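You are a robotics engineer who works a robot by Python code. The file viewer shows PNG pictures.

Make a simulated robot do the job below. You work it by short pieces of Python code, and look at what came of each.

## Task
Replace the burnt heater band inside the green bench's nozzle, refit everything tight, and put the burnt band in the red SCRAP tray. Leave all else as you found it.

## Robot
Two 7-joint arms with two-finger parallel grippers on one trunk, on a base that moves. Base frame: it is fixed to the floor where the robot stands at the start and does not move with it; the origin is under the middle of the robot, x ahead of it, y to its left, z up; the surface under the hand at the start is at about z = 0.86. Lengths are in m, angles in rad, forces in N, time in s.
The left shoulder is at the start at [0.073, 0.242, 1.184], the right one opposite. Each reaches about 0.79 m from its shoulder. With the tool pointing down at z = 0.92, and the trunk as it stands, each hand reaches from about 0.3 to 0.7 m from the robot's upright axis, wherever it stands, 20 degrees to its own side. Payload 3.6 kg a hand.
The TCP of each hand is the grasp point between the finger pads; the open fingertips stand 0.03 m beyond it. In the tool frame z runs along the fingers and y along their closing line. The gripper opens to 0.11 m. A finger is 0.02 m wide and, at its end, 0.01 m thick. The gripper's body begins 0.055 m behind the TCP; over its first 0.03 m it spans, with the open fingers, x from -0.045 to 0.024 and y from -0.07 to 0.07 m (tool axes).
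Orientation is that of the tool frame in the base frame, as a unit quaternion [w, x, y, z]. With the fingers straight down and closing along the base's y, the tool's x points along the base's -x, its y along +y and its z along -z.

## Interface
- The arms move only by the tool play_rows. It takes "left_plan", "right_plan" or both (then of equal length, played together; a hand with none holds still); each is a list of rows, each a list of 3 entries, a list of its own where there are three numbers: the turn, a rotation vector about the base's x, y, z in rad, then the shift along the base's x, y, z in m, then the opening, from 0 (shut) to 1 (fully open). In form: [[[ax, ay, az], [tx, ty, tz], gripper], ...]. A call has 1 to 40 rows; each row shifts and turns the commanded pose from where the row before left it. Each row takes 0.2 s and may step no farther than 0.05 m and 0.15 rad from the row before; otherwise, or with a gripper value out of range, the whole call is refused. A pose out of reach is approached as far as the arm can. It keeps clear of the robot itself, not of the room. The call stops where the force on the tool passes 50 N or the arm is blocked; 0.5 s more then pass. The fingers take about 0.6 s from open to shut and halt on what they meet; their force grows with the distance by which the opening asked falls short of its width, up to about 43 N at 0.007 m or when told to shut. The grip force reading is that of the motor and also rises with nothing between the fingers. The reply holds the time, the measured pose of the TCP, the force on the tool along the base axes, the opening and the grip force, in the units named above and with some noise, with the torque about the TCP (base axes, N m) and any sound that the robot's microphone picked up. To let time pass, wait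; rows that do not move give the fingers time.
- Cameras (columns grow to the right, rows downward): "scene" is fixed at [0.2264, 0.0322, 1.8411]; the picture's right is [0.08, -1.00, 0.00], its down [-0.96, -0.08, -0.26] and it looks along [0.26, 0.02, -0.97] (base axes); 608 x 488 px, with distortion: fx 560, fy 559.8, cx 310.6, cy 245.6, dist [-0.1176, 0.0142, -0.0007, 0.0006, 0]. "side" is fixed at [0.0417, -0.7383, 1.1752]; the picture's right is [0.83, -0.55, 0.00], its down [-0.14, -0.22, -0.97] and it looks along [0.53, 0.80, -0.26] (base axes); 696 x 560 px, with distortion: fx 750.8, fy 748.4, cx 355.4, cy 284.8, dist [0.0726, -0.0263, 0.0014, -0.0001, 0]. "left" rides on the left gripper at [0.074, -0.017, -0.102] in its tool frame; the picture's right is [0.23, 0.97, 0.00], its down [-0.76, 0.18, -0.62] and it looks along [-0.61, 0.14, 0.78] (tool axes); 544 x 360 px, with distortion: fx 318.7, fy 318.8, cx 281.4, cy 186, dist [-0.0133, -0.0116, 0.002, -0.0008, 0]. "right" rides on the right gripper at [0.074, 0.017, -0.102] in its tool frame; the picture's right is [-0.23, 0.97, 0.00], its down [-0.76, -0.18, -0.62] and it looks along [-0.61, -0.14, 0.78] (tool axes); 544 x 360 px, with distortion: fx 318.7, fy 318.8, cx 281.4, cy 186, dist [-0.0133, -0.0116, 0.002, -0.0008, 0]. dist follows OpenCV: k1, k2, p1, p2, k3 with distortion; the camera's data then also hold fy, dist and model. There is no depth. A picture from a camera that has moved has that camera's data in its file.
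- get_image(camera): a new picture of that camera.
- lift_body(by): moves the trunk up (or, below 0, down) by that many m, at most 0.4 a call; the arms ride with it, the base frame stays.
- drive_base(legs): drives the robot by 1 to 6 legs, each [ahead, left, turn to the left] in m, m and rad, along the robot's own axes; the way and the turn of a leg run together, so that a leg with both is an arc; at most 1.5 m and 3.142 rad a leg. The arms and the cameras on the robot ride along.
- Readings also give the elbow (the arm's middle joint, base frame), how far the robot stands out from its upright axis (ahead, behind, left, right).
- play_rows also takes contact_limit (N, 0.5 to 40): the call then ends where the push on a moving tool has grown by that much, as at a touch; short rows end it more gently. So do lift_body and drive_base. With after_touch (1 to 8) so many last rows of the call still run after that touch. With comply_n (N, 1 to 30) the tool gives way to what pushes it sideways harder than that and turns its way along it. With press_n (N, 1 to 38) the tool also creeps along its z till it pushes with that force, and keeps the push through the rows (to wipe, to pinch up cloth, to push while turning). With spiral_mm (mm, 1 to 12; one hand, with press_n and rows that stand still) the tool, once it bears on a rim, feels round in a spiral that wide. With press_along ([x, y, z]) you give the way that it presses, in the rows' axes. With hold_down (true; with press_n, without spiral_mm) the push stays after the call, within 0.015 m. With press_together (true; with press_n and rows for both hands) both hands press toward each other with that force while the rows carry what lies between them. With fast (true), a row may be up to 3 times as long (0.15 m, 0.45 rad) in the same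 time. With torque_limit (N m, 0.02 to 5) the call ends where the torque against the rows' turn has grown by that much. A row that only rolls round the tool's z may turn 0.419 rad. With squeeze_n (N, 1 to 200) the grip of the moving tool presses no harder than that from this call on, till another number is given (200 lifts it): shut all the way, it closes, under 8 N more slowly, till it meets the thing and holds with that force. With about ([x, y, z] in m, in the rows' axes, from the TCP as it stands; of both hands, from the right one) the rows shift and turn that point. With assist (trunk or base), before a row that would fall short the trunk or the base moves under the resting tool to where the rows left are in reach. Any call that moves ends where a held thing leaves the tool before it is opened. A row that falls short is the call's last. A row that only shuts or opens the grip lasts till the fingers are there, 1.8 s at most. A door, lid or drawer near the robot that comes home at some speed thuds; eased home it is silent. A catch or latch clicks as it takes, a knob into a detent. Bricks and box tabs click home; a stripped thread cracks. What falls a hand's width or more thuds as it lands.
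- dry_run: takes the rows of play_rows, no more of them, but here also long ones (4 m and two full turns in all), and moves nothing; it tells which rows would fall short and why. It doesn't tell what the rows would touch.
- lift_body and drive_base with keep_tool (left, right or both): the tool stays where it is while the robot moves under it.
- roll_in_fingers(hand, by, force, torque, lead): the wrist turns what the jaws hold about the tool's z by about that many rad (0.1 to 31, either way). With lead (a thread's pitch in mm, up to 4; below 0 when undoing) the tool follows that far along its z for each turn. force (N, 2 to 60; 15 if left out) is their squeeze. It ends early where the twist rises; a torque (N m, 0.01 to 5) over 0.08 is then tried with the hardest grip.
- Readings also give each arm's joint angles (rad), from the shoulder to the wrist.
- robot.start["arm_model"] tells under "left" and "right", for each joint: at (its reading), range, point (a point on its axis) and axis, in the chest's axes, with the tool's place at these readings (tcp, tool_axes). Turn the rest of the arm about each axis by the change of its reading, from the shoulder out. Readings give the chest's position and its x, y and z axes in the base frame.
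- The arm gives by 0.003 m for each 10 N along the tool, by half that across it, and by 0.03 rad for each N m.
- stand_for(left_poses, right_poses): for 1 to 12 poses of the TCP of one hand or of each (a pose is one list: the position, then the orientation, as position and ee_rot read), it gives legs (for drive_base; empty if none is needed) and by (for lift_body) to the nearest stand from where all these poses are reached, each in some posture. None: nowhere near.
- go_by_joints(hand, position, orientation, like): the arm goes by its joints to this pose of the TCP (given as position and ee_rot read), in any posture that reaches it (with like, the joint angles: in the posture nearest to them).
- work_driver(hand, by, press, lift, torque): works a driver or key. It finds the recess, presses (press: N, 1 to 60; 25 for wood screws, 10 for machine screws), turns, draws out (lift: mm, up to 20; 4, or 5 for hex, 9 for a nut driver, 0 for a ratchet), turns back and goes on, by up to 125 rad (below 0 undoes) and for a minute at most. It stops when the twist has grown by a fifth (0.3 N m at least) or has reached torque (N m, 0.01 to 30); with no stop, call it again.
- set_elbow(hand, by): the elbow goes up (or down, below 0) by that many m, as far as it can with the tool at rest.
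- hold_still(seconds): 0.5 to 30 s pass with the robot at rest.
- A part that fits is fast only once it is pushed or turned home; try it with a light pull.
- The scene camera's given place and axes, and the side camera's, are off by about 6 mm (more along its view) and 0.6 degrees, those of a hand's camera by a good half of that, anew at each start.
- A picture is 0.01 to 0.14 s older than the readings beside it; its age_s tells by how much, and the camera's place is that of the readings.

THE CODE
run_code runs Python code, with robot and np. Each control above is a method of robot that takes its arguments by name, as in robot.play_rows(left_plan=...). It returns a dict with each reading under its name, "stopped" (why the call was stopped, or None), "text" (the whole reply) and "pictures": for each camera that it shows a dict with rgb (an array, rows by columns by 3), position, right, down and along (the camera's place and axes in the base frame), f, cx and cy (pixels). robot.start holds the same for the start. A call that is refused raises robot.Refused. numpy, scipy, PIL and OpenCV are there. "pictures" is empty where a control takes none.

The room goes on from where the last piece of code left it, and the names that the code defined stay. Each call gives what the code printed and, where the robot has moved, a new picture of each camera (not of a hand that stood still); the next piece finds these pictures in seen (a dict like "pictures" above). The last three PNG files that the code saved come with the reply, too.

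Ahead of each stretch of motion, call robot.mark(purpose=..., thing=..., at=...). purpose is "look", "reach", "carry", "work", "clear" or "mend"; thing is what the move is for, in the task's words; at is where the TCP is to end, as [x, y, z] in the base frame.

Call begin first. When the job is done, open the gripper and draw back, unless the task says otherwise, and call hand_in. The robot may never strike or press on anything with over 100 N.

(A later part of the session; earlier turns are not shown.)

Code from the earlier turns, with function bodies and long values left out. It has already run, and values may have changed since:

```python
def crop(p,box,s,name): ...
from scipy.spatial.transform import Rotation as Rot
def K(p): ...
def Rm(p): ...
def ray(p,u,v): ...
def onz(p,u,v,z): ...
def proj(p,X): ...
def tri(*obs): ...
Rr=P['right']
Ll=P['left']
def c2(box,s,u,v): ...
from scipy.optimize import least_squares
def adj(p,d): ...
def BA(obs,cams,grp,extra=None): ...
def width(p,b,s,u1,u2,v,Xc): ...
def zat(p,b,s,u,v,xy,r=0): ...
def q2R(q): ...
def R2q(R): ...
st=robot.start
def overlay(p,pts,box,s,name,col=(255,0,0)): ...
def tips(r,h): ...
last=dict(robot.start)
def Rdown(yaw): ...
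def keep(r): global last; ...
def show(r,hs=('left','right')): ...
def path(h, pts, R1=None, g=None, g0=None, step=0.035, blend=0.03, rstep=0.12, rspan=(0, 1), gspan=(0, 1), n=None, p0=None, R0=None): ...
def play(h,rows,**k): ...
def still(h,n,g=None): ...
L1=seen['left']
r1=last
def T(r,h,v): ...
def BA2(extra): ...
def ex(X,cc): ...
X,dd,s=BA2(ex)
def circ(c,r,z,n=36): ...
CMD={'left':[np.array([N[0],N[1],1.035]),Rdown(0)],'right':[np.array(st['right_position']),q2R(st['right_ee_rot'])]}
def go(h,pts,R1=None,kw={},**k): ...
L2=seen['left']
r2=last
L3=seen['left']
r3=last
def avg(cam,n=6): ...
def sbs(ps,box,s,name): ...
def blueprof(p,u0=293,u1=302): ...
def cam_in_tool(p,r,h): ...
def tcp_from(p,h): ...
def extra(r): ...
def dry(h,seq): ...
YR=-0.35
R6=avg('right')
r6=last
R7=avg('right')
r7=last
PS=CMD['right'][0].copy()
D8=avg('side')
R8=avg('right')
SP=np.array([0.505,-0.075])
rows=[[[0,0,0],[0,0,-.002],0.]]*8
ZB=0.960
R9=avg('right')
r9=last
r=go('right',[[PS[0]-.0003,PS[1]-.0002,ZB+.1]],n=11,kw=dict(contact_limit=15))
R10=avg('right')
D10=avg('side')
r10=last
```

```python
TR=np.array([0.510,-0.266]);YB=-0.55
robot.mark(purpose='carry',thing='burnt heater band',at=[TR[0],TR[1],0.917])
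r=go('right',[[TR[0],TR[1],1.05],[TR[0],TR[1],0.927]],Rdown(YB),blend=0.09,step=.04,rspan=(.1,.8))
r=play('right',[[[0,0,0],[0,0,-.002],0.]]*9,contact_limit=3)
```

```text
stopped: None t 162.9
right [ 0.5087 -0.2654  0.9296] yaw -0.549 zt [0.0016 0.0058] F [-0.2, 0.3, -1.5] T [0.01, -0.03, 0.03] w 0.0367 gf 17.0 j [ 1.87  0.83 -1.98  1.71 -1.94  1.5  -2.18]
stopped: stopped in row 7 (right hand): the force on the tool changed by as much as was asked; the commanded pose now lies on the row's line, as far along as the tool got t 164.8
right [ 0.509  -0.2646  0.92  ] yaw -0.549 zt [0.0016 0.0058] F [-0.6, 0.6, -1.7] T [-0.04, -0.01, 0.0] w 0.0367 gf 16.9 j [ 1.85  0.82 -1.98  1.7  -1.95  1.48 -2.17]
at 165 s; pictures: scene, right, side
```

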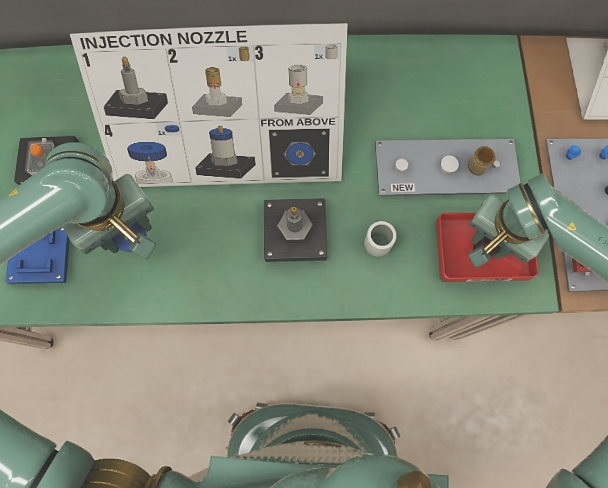

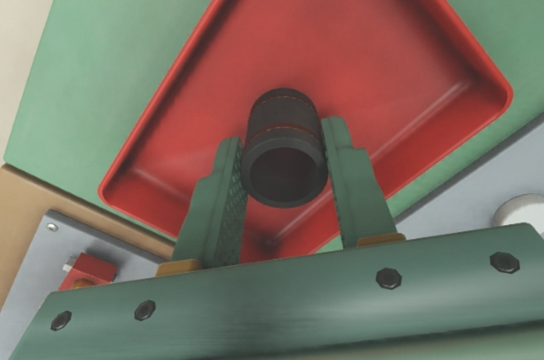

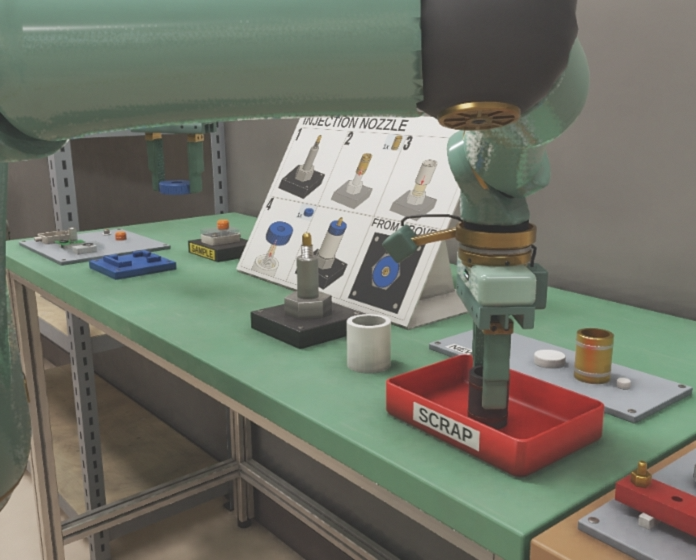

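```python
CMD['right']=[np.array([TR[0],TR[1],0.918]),Rdown(YB)]
NB=np.array([0.6705,-0.2545])
rows=path('right',[[TR[0],TR[1],0.985],[NB[0],NB[1],0.985],[NB[0],NB[1],0.965]],p0=CMD['right'][0],R0=CMD['right'][1],g0=.52,g=.55,blend=[.025,.02],step=.03)
t=robot.dry_run(right_plan=rows+[[[0,0,0],[0,0,-.043],.5]])['text'];print(t)
if 'every row' in t:
    robot.mark(purpose='clear',thing='burnt heater band',at=[TR[0],TR[1],0.918])
    r=play('right',[[[0,0,0],[0,0,0],0.52]])
    robot.mark(purpose='reach',thing='new heater band',at=[NB[0],NB[1],0.965])
    r=play('right',rows+still('right',1,.55));CMD['right'][0]=np.array([NB[0],NB[1],0.965])
    R11=avg('right');D11=avg('side');r11=last;print(tcp_from(R11,'right'))
    crop(R11,(200,40,370,210),6,'a.png');crop(D11,(550,270,650,390),8,'b.png')
```

```text
every row is in reach
stopped: None t 165.5
right [ 0.5091 -0.2645  0.9201] yaw -0.551 zt [0.0011 0.0039] F [-0.3, 0.2, -0.3] T [-0.01, 0.01, -0.01] w 0.0573 gf 0.1 j [ 1.85  0.82 -1.98  1.7  -1.95  1.48 -2.17]
stopped: None t 168.0
right [ 0.6699 -0.2534  0.9647] yaw -0.551 zt [0.0044 0.0008] F [-0.2, 0.2, 0.2] T [0.03, 0.01, -0.05] w 0.0606 gf 0.0 j [ 1.77  0.25 -1.96  0.52 -1.74  1.71 -2.88]
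(array([ 0.6706, -0.2532,  0.9652]), array([ 0.0013,  0.0035, -0.9999]))
at 168 s; pictures: scene, right, side, a.png, b.png
```

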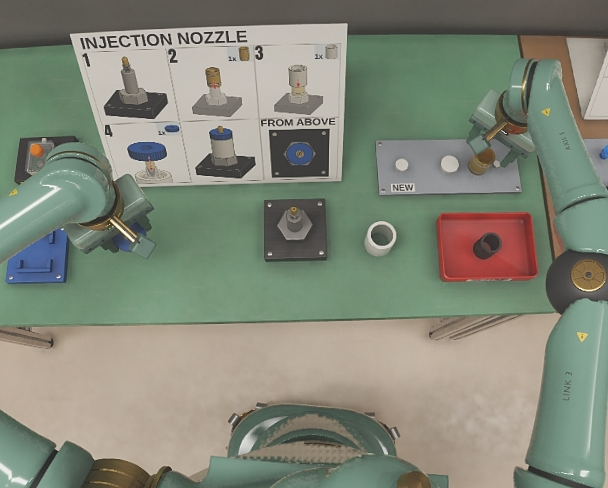

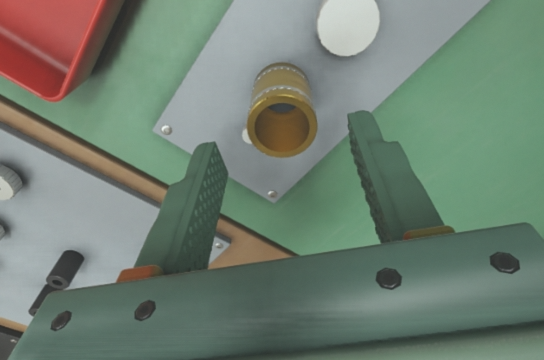

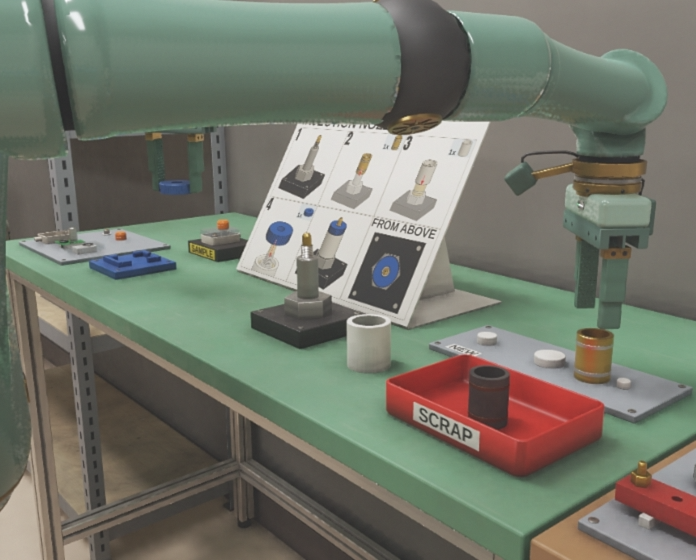

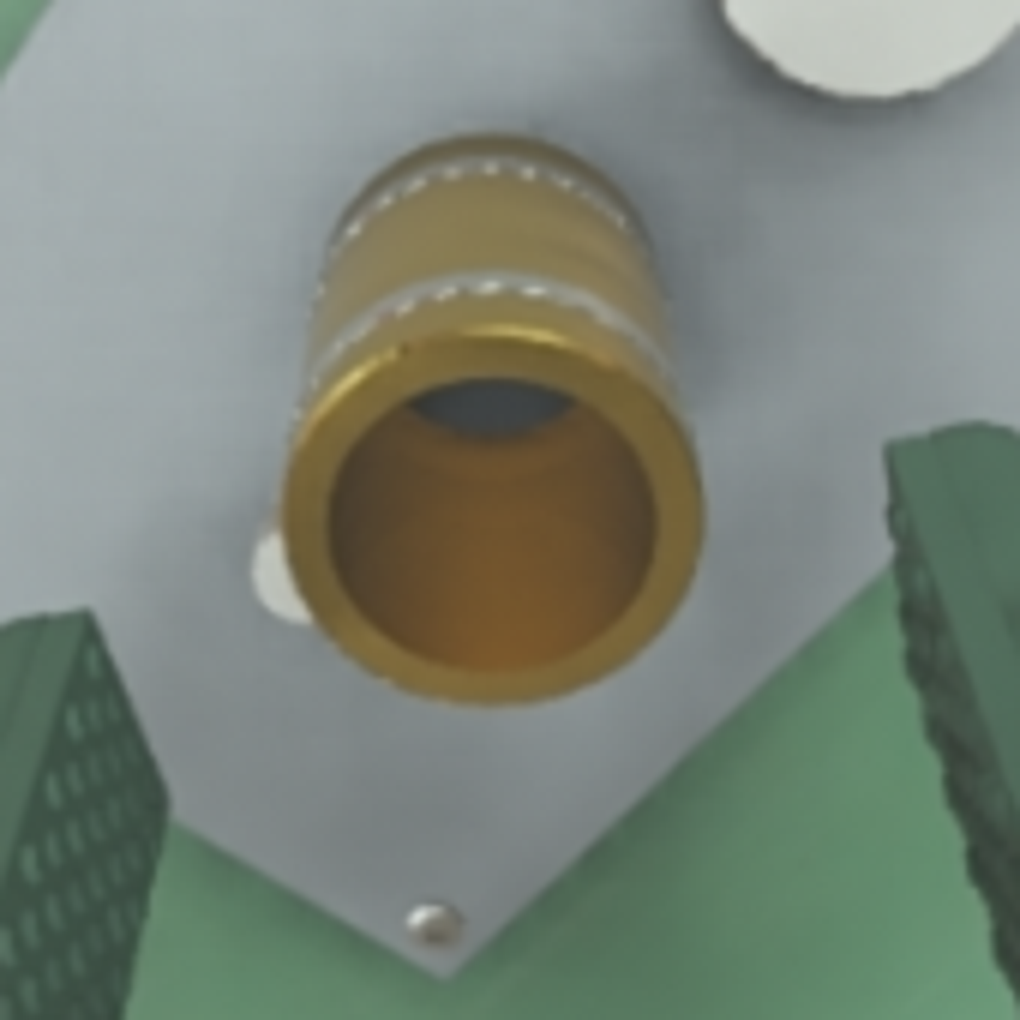

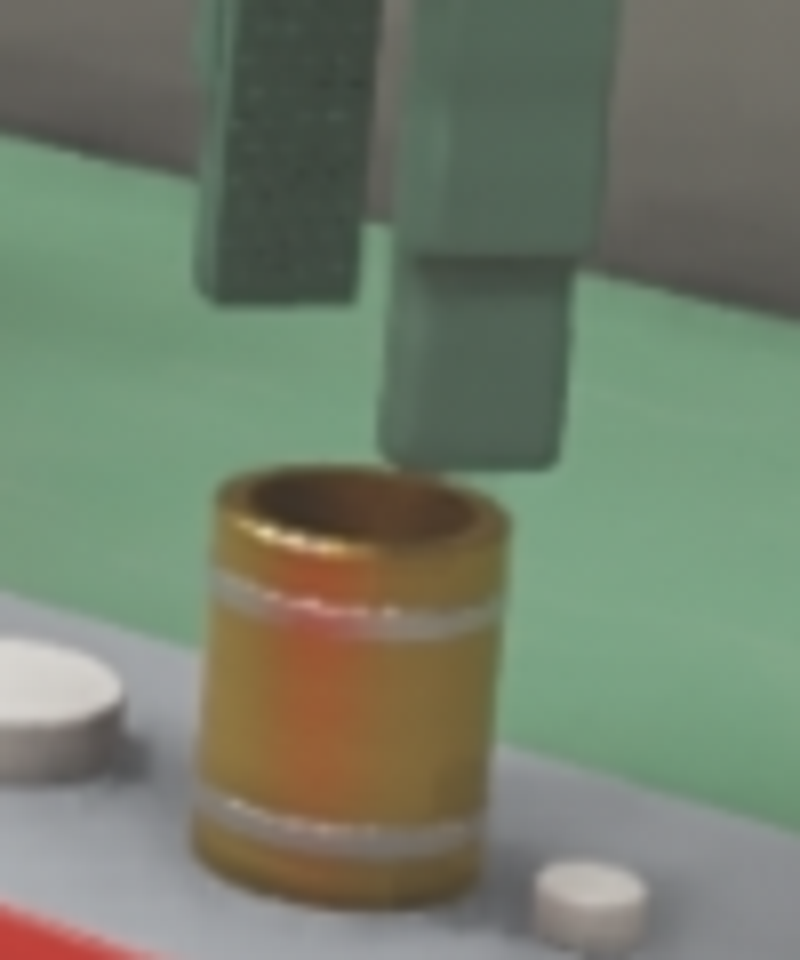

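```python
from scipy.ndimage import map_coordinates,gaussian_filter
def toolcam(p,h):
    g='R' if h=='right' else 'L'
    q=dict(p);t,M=CT0[h];q['position']=t;q['right'],q['down'],q['along']=M
    return adj(q,dd[g])
def meanCT(lst,h):
    a=[cam_in_tool(p,r,h) for p,r in lst];return np.mean([x[0] for x in a],0),Rot.from_matrix([x[1] for x in a]).mean().as_matrix()
CT0={'right':(np.array([.074,.017,-.102]),meanCT([(Rr,st),(R6,r6),(R7,r7),(R9,r9),(R10,r10),(R11,r11)],'right')[1]),'left':(np.array([.074,-.017,-.102]),meanCT([(Ll,st),(L1,r1),(L2,r2),(L3,r3)],'left')[1])}
def fitcirc(p,h,c0,r0,fix=None,w=.0018,name=None,ang=None):
    q=toolcam(p,h);img=gaussian_filter(p['rgb'].astype(float),(.6,.6,0));c=np.array(c0,float);rr=r0
    a=np.linspace(0,2*np.pi,72,endpoint=False) if ang is None else ang
    for it in range(3):
        pts=[];ts=np.linspace(-w,w,41)
        for ai in a:
            e=np.array([np.cos(ai),np.sin(ai),0]);uv=proj(q,c+np.outer(rr+ts,e))
            pr=np.array([map_coordinates(img[...,k],[uv[:,1],uv[:,0]],order=3,mode='nearest',prefilter=False) for k in range(3)]).T
            g=np.linalg.norm(np.gradient(pr,axis=0),axis=1);i=np.argmax(g)
            if 1<i<39: pts.append(uv[i])
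        rays=[ray(q,*u) for u in pts]
        def f(x):
            z=x[2] if fix is None or fix[0]!='z' else fix[1];r_=x[3] if fix is None or fix[0]!='r' else fix[1]
            return np.r_[[np.linalg.norm((o+d*(z-o[2])/d[2])[:2]-x[:2])-r_ for o,d in rays],(x[2]-z),(x[3]-r_)]
        s=least_squares(f,np.r_[c,rr],loss='soft_l1',f_scale=.0001,x_scale=.001);c=s.x[:3];rr=s.x[3];w=max(w*.7,.001)
    if name:
        u=np.array(pts);b=(int(u[:,0].min()-15),int(u[:,1].min()-15),int(u[:,0].max()+15),int(u[:,1].max()+15));overlay(q,circ(c,rr,c[2]),b,6,name)
    return c.round(5),round(rr,5),len(pts),round(float(np.median(np.abs(s.fun))),5)
print('burnt',fitcirc(R10,'right',[0,0,.003],.014,('r',.014),name='a.png'))
print('new',fitcirc(R11,'right',[0,0,.046],.014,('r',.014),name='b.png'))
print('sleeve',fitcirc(R8,'right',[0,0,0],.019,('r',.019),name='c.png'))
```

```text
burnt (array([-0.00018,  0.00038,  0.00186]), np.float64(0.014), 71, 5e-05)
new (array([-0.00045, -0.00068,  0.04297]), np.float64(0.014), 72, 4e-05)
sleeve (array([-0.00251,  0.00012,  0.0005 ]), np.float64(0.019), 71, 4e-05)
at 168 s; pictures: a.png, b.png, c.png
```

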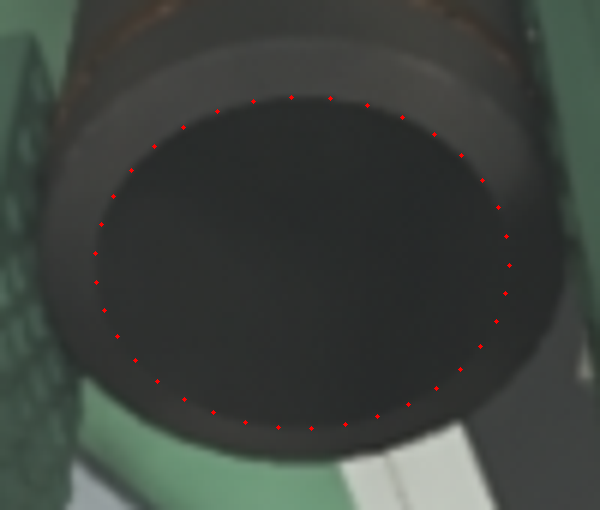

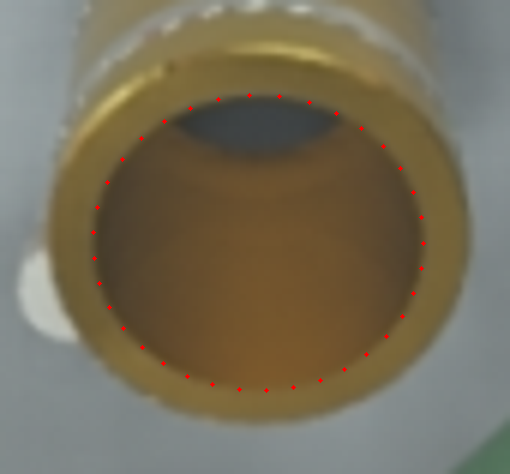

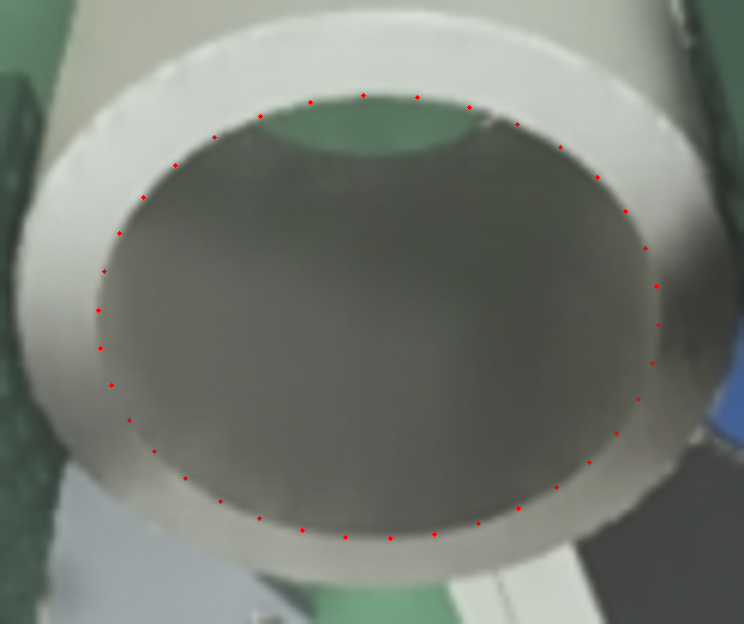

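```python
tg=CMD['right'][0]+np.array([-.0003,-.001,-.0418])
robot.mark(purpose='reach',thing='new heater band',at=tg.tolist())
rows=path('right',[tg],g=0.45,p0=CMD['right'][0],R0=CMD['right'][1],n=5)
r=play('right',rows+[[[0,0,0],[0,0,0],.45]]+[[[0,0,0],[0,0,0],0.]]*3,squeeze_n=20);CMD['right'][0]=tg
print(r.get('right_mean force'))
R12=avg('right');r12=last
print('new',fitcirc(R12,'right',[0,0,.002],.014,('r',.014),name='b.png'))
```

```text
stopped: None t 171.1
right [ 0.6693 -0.2542  0.9249] yaw -0.551 zt [ 0.0039 -0.0011] F [-0.6, 0.4, 2.1] T [-0.02, -0.04, -0.03] w 0.0364 gf 21.2 j [ 1.69  0.22 -1.94  0.46 -1.74  1.64 -2.88]
[-0.04, -0.02, 0.64]
new (array([0.00019, 0.00039, 0.00317]), np.float64(0.014), 72, 4e-05)
at 171 s; pictures: scene, right, side, b.png
```

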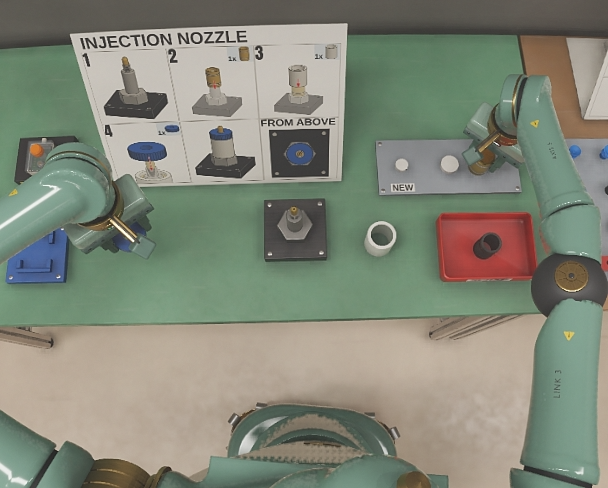

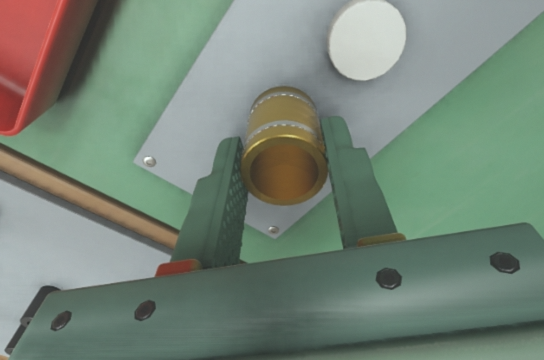

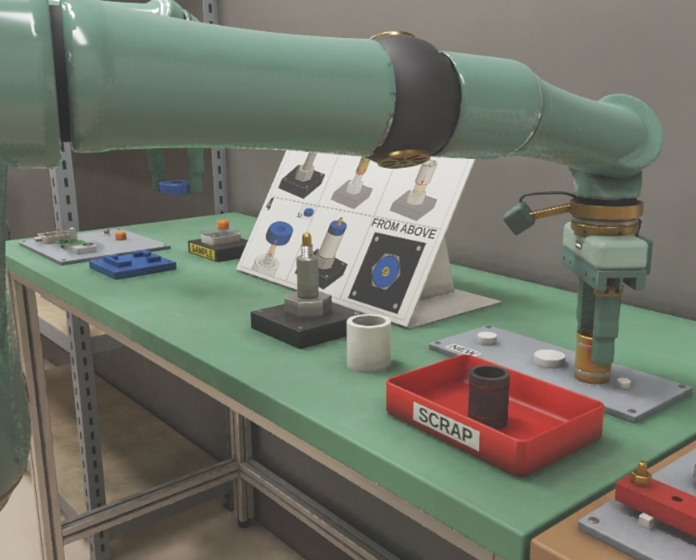

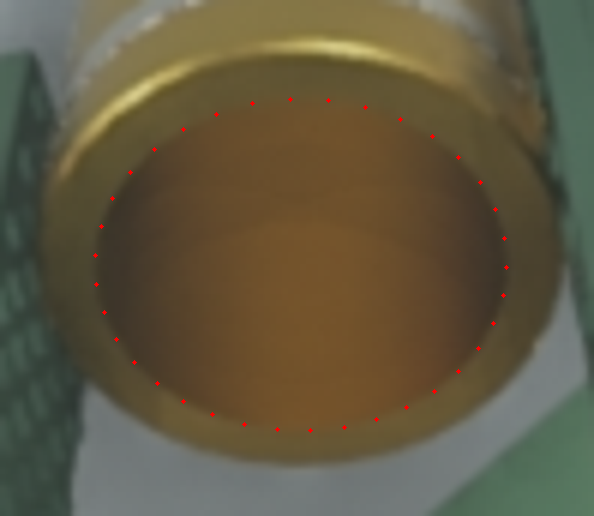

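```python
PB=np.array([PS[0]+.0001,PS[1]-.0004])
robot.mark(purpose='carry',thing='new heater band',at=[PB[0],PB[1],0.961])
c0=CMD['right'][0]
rows=path('right',[[c0[0],c0[1],1.0],[0.56,-0.02,1.065],[PB[0],PB[1],1.068],[PB[0],PB[1],1.052]],Rdown(YR),p0=c0,R0=CMD['right'][1],blend=[.04,.05,.014],step=.035,rspan=(.25,.85))
rows+=[[[0,0,0],[0,0,-d],0.] for d in (.012,.011,.007,.002,0)]
t=robot.dry_run(right_plan=rows)['text'];print(t,len(rows))
print((c0+np.cumsum([x[1] for x in rows],axis=0)).round(3)[-11:])
```

```text
every row is in reach 20
[[ 0.57  -0.04   1.059]
 [ 0.555 -0.01   1.064]
 [ 0.541  0.021  1.066]
 [ 0.526  0.052  1.067]
 [ 0.516  0.074  1.063]
 [ 0.514  0.076  1.052]
 [ 0.514  0.076  1.04 ]
 [ 0.514  0.076  1.029]
 [ 0.514  0.076  1.022]
 [ 0.514  0.076  1.02 ]
 [ 0.514  0.076  1.02 ]]
at 171 s; pictures: scene, side
```

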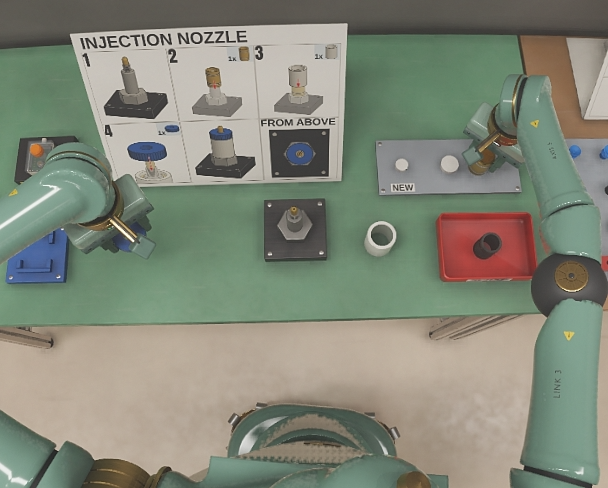

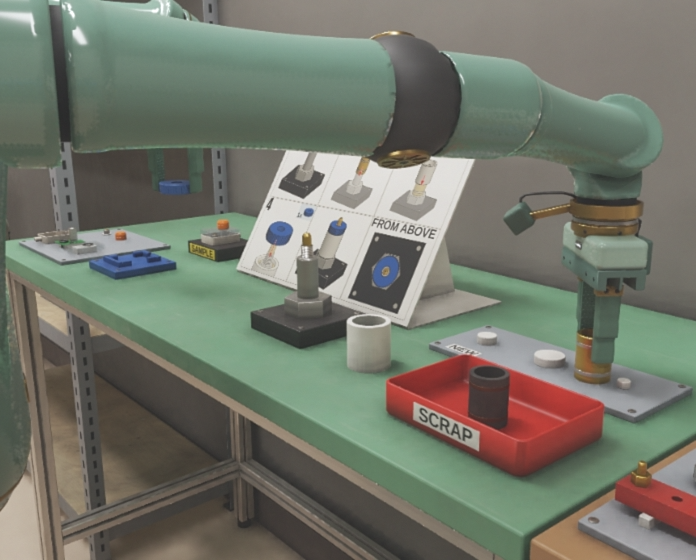

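```python
r=play('right',rows);CMD['right']=[np.array([PB[0],PB[1],1.02]),Rdown(YR)]
R13=avg('right');D13=avg('side');r13=last;print(tcp_from(R13,'right'))
print('new',fitcirc(R13,'right',[0,0,.002],.014,('r',.014)))
crop(R13,(150,0,420,240),4,'a.png');crop(D13,(270,190,350,330),7,'b.png')
```

```text
stopped: None t 175.1
right [0.5143 0.0781 1.0213] yaw -0.350 zt [0.003  0.0056] F [-0.1, -0.2, -1.0] T [-0.01, -0.02, 0.0] w 0.0364 gf 21.2 j [ 1.95 -0.12 -1.83  1.09 -1.76  1.71 -2.15]
(array([0.5158, 0.0763, 1.0205]), array([-0.0015,  0.0056, -1.    ]))
new (array([-5.00e-05,  3.10e-04,  3.52e-03]), np.float64(0.014), 68, 6e-05)
at 175 s; pictures: scene, right, side, a.png, b.png
```

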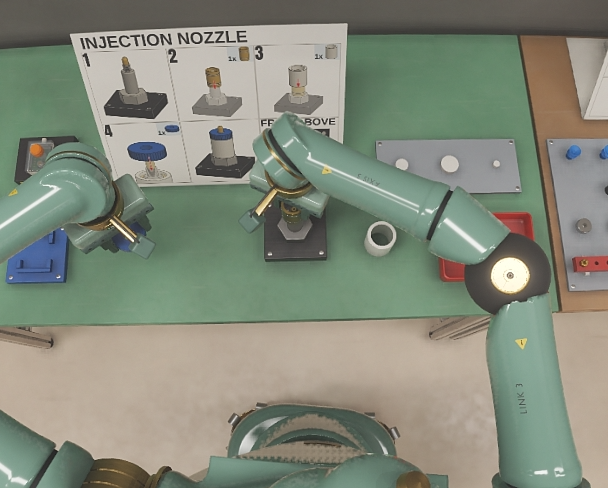

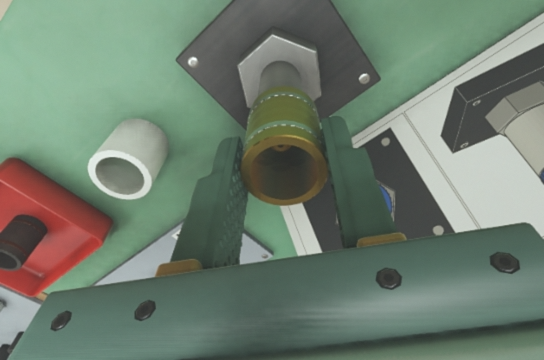

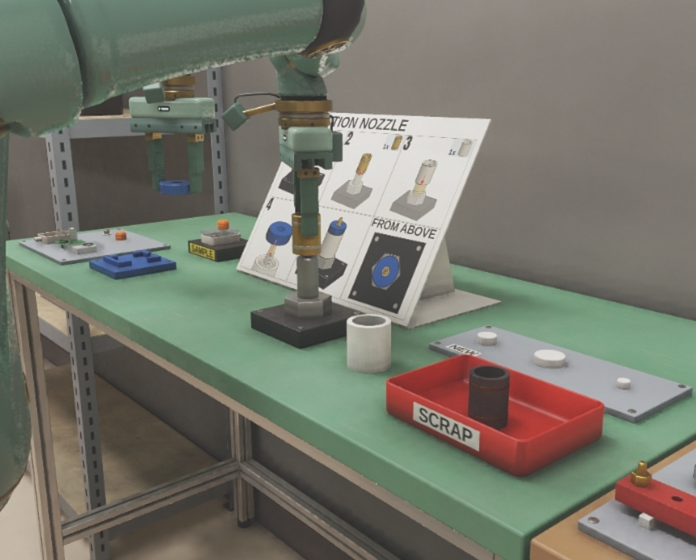

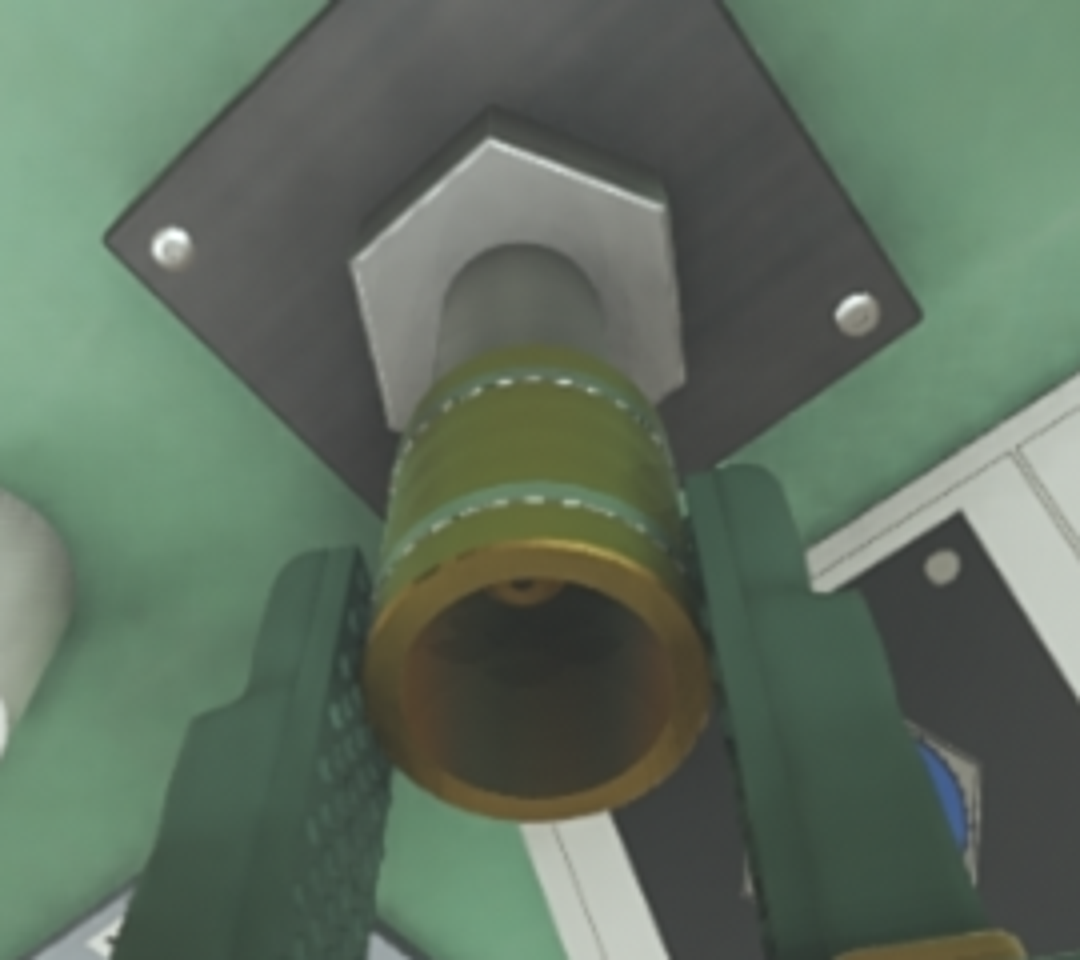

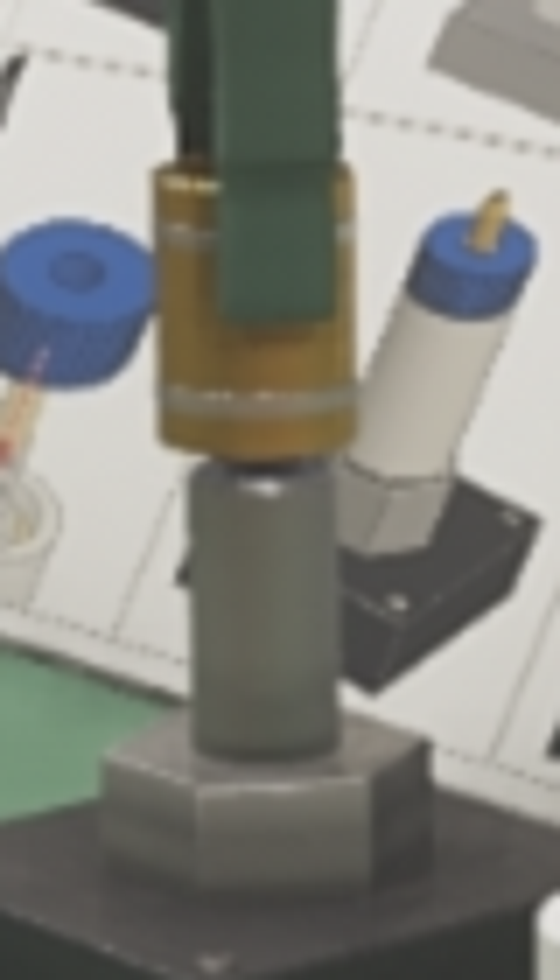

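```python
def blob(p,u,v,rad=7):
    im=p['rgb'].astype(float).mean(2);
    for _ in range(2):
        yy,xx=np.mgrid[int(v)-rad:int(v)+rad+2,int(u)-rad:int(u)+rad+2];a=im[yy,xx];m=np.hypot(xx-u,yy-v)
        bg=np.median(a[(m>rad-1.2)&(m<rad+.5)]);w=np.clip((a-bg-8)/30,0,1)*(m<rad);u,v=(w*xx).sum()/w.sum(),(w*yy).sum()/w.sum()
    return u,v
def nozzle_in_tool(p,r,h='right',tipuv=None):
    q=toolcam(p,h);pa=adj(p,dd['R']);R=q2R(r[h+'_ee_rot']);up=R.inv().apply([0,0,1])
    uv=[blob(p,*proj(pa,X[k])[0],rad=8 if r[h+'_position'][2]<.98 else 7) for k in('pNR','pFL')]
    ds=[ray(q,*u)[1] for u in uv];o=q['position'];v=[d/(-d@up) for d in ds];hh=.1273/np.linalg.norm(v[0]-v[1])
    c=o+hh*(v[0]+v[1])/2
    out={'plate':c,'shoulder':c+up*(.961-.8858),'top':c+up*(.9915-.8858)}
    if tipuv is not None:
        d=ray(q,*tipuv)[1];out['tip']=o+d*((out['top']-o)@up)/(d@up)
    return {k:(v*1000).round(2).tolist() for k,v in out.items()}
print('R9',nozzle_in_tool(R9,r9,tipuv=c2((210,50),4,294,752)))
print('R7',nozzle_in_tool(R7,r7))
print('R6',nozzle_in_tool(R6,r6,tipuv=c2((180,0),6,609,787)))
print('R13',nozzle_in_tool(R13,r13,tipuv=c2((150,0),4,522,585)))
def edges(p,v0,v1,u0,u1):
    a=p['rgb'][v0:v1,u0:u1].astype(float).mean(0);g=np.linalg.norm(np.diff(a,axis=0),axis=1);return np.round(g).astype(int)
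print(edges(D13,248,252,288,326));print(edges(D13,259,263,288,326))
```

```text
R9 {'plate': [-1.2, -0.52, 75.35], 'shoulder': [-1.2, -0.52, 0.15], 'top': [-1.2, -0.52, -30.35], 'tip': [-1.17, -0.28, -30.35]}
R7 {'plate': [-2.32, -1.38, 76.7], 'shoulder': [-2.32, -1.38, 1.5], 'top': [-2.32, -1.38, -29.0]}
R6 {'plate': [-2.77, -0.91, 150.79], 'shoulder': [-2.56, -1.41, 75.59], 'top': [-2.47, -1.61, 45.09], 'tip': [-2.89, -1.5, 45.09]}
R13 {'plate': [-1.26, -2.38, 134.97], 'shoulder': [-1.33, -1.91, 59.77], 'top': [-1.35, -1.72, 29.27], 'tip': [-2.24, -1.8, 29.27]}
[ 1  3 10 98 94 13  4  2  1  1  2  1  1  1  5  4  2  2  1  2  1  3  2  1
  1  3  3  4  2  5  4 18 46 29 12  7  6]
[  1   0   0   1  13  11  11  74 102  17   2   2   2   1   2  14  10  14
  21  15  16  26   9   5   1   1   2   1  12  28  10   1   1   1   0   4
   5]
at 175 s; pictures: none, as the robot has not moved
```

```python
robot.mark(purpose='carry',thing='new heater band',at=[PB[0]-.0003,PB[1]-.0017,0.961])
rows=[[[0,0,0],[-.0003,-.0017,-.001],0.],[[0,0,0],[0,0,-.002],0.]]+[[[0,0,0],[0,0,-.003],0.]]*3+[[[0,0,0],[0,0,-.005],0.]]*8+[[[0,0,0],[0,0,-.002],0.]]*6
r=play('right',rows,contact_limit=6)
R14=avg('right');D14=avg('side');r14=last
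crop(D14,(270,220,350,330),8,'b.png')
```

```text
stopped: stopped in row 19 (right hand): the force on the tool changed by as much as was asked; the commanded pose now lies on the row's line, as far along as the tool got t 179.3
right [0.5138 0.0762 0.9626] yaw -0.350 zt [0.003  0.0056] F [1.8, -0.8, -0.8] T [-0.04, -0.09, -0.01] w 0.0364 gf 21.3 j [ 1.84 -0.12 -1.87  1.11 -1.8   1.6  -2.09]
at 179 s; pictures: scene, right, side, b.png
```

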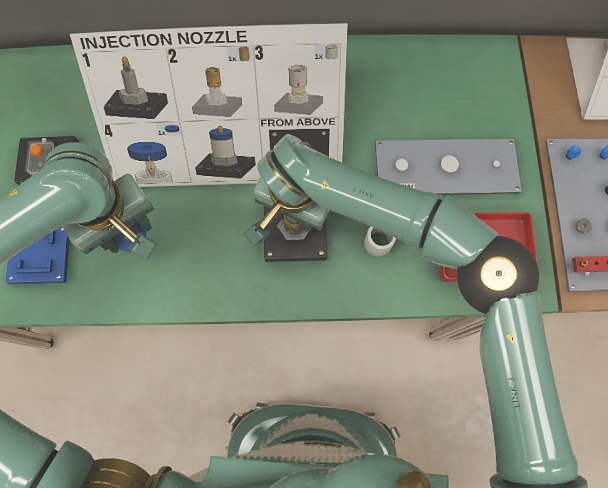

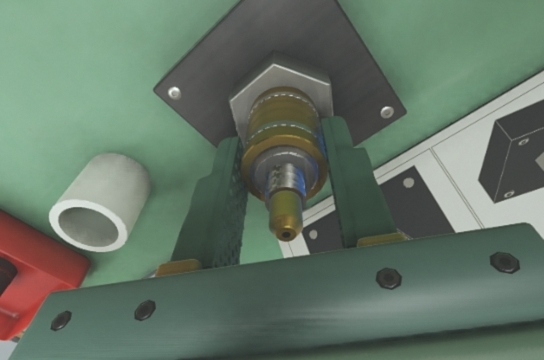

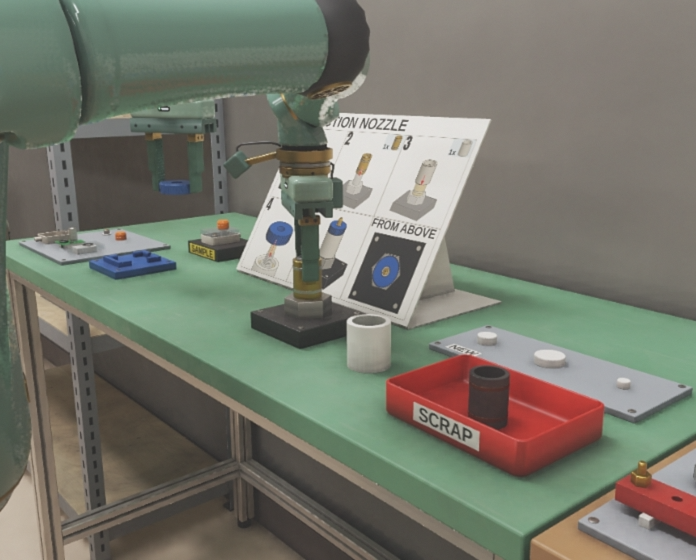

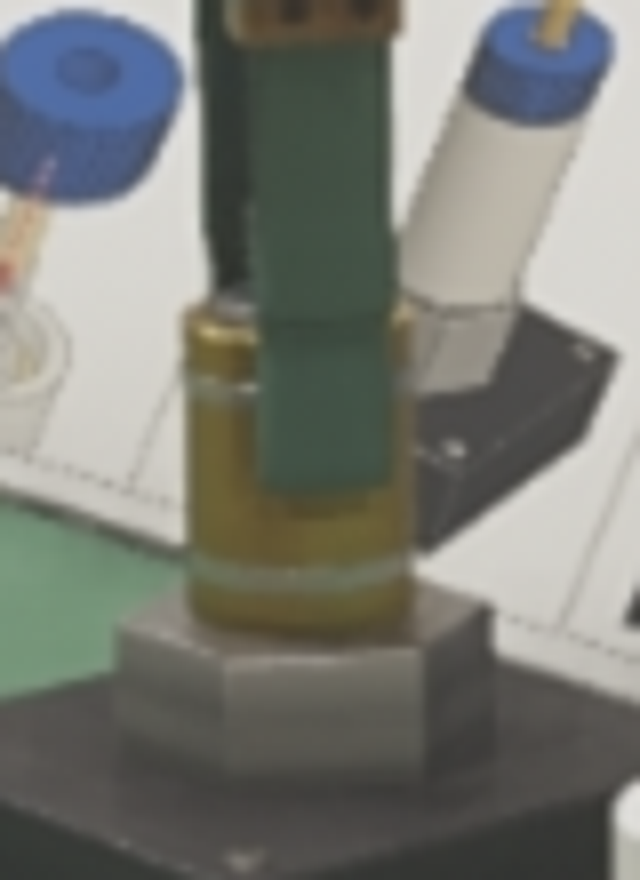

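```python
print('R14',nozzle_in_tool(R14,r14))
P14=np.array([PB[0]-.0003,PB[1]-.0017,0.9615]);CMD['right']=[P14.copy(),Rdown(YR)]
robot.mark(purpose='clear',thing='new heater band',at=P14.tolist())
r=play('right',[[[0,0,0],[0,0,0],0.5]])
tg=np.array([SP[0]+.0003,SP[1]-.0012,0.9155])
robot.mark(purpose='reach',thing='white sleeve of the nozzle',at=tg.tolist())
r=go('right',[[P14[0],P14[1],1.045],[tg[0],tg[1],1.045],tg],g=0.62,gspan=(.1,.5),blend=[.02,.06],step=.03,kw=dict(pad=1))
if not r['stopped']:
    print('open',fitcirc(avg('right',3),'right',[-.002,0,0],.019,('r',.019),w=.0025))
    r=play('right',[[[0,0,0],[0,0,0],0.]]*3,squeeze_n=20);print(r.get('right_mean force'))
    R15=avg('right');print('sleeve',fitcirc(R15,'right',[-.002,0,0],.019,('r',.019),name='c.png'))
```

```text
R14 {'plate': [-1.4, -0.27, 77.04], 'shoulder': [-1.47, 0.2, 1.84], 'top': [-1.49, 0.39, -28.66]}
stopped: None t 179.9
right [0.5132 0.0766 0.9619] yaw -0.350 zt [0.003  0.0056] F [0.1, 0.3, -0.5] T [-0.02, -0.02, -0.01] w 0.0556 gf 0.1 j [ 1.84 -0.12 -1.87  1.11 -1.8   1.6  -2.08]
stopped: None t 183.2
right [ 0.5047 -0.0755  0.9156] yaw -0.348 zt [0.0063 0.0009] F [-0.3, 0.4, -0.1] T [0.0, -0.03, -0.01] w 0.0677 gf 0.0 j [ 1.82  0.33 -1.95  1.57 -1.9   1.45 -2.01]
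open (array([-0.00191,  0.00065, -0.00036]), np.float64(0.019), 72, 6e-05)
stopped: None t 185.0
right [ 0.5047 -0.0754  0.9149] yaw -0.350 zt [ 0.002  -0.0003] F [-0.4, -0.2, 0.8] T [-0.01, -0.01, 0.0] w 0.0496 gf 17.7 j [ 1.82  0.33 -1.95  1.56 -1.89  1.46 -2.01]
[0.04, -0.17, 0.35]
sleeve (array([-0.00148,  0.00015, -0.00049]), np.float64(0.019), 69, 4e-05)
at 185 s; pictures: scene, right, side, c.png
```

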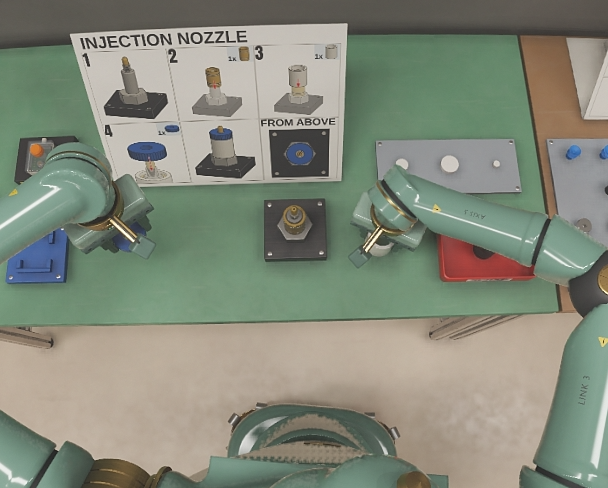

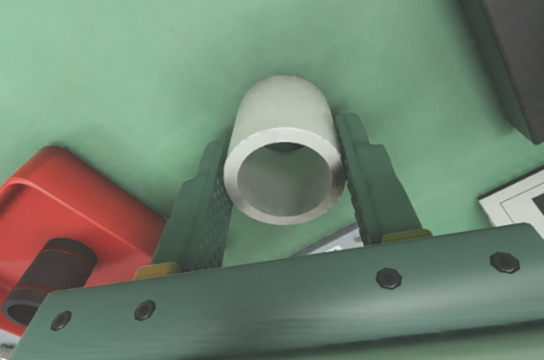

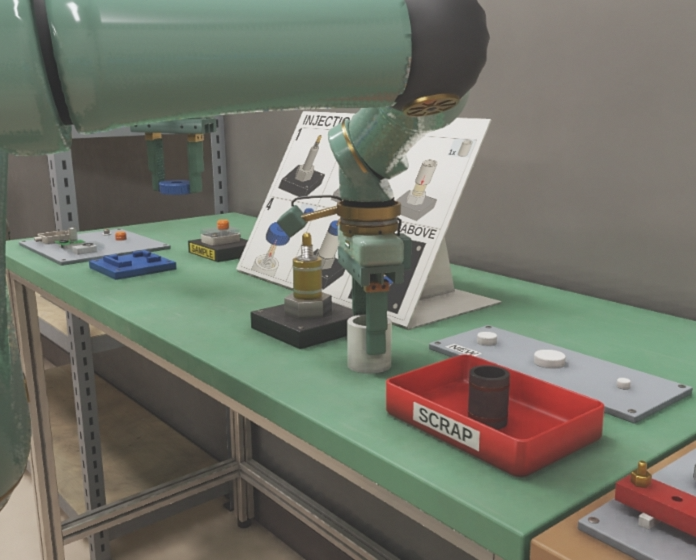

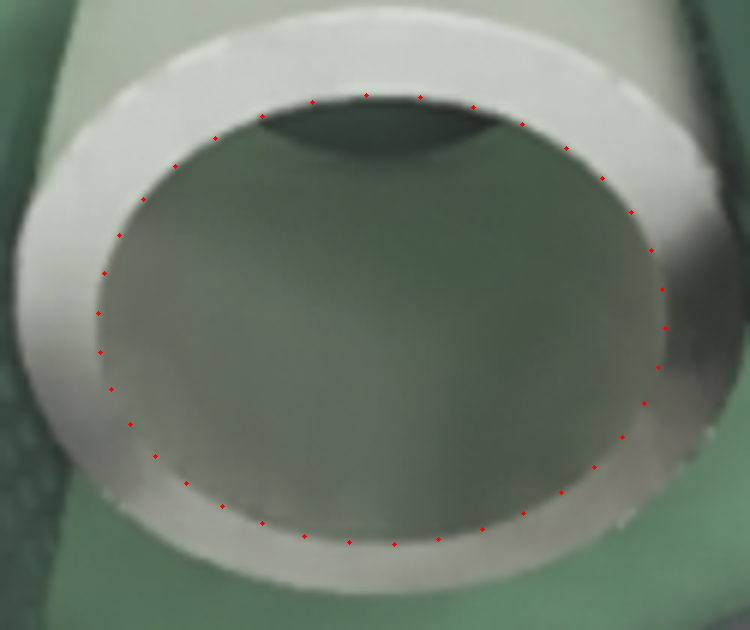

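```python
robot.mark(purpose='carry',thing='white sleeve of the nozzle',at=[P14[0],P14[1],0.9615])
c0=CMD['right'][0]
rows=path('right',[[c0[0],c0[1],1.068],[P14[0],P14[1],1.068],[P14[0],P14[1],1.052]],p0=c0,R0=CMD['right'][1],blend=[.075,.014],step=.03)
rows+=[[[0,0,0],[0,0,-d],0.] for d in (.012,.012,.008,.002,0)]
print((c0+np.cumsum([x[1] for x in rows],axis=0)).round(3))
r=play('right',rows);CMD['right']=[np.array([P14[0],P14[1],1.018]),Rdown(YR)]
R16=avg('right');D16=avg('side');r16=last
print('sleeve',fitcirc(R16,'right',[-.002,0,0],.019,('r',.019)));print(nozzle_in_tool(R16,r16))
crop(R16,(150,0,420,240),4,'a.png');crop(D16,(270,190,350,330),7,'b.png')
```

```text
[[ 0.505 -0.076  0.925]
 [ 0.505 -0.076  0.946]
 [ 0.505 -0.076  0.974]
 [ 0.505 -0.076  1.002]
 [ 0.506 -0.07   1.03 ]
 [ 0.507 -0.054  1.052]
 [ 0.508 -0.029  1.065]
 [ 0.51  -0.002  1.068]
 [ 0.511  0.026  1.068]
 [ 0.513  0.054  1.068]
 [ 0.514  0.073  1.062]
 [ 0.514  0.074  1.052]
 [ 0.514  0.074  1.04 ]
 [ 0.514  0.074  1.028]
 [ 0.514  0.074  1.02 ]
 [ 0.514  0.074  1.018]
 [ 0.514  0.074  1.018]]
stopped: None t 188.6
right [0.5142 0.0754 1.0176] yaw -0.350 zt [0.0043 0.0013] F [0.3, 0.2, -1.4] T [0.0, 0.03, 0.01] w 0.0496 gf 17.5 j [ 1.96 -0.12 -1.86  1.1  -1.72  1.68 -2.14]
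sleeve (array([-0.00151,  0.00016, -0.00047]), np.float64(0.019), 72, 5e-05)
{'plate': [-0.92, -0.26, 133.23], 'shoulder': [-1.19, -0.06, 58.03], 'top': [-1.3, 0.03, 27.53]}
at 189 s; pictures: scene, right, side, a.png, b.png
```

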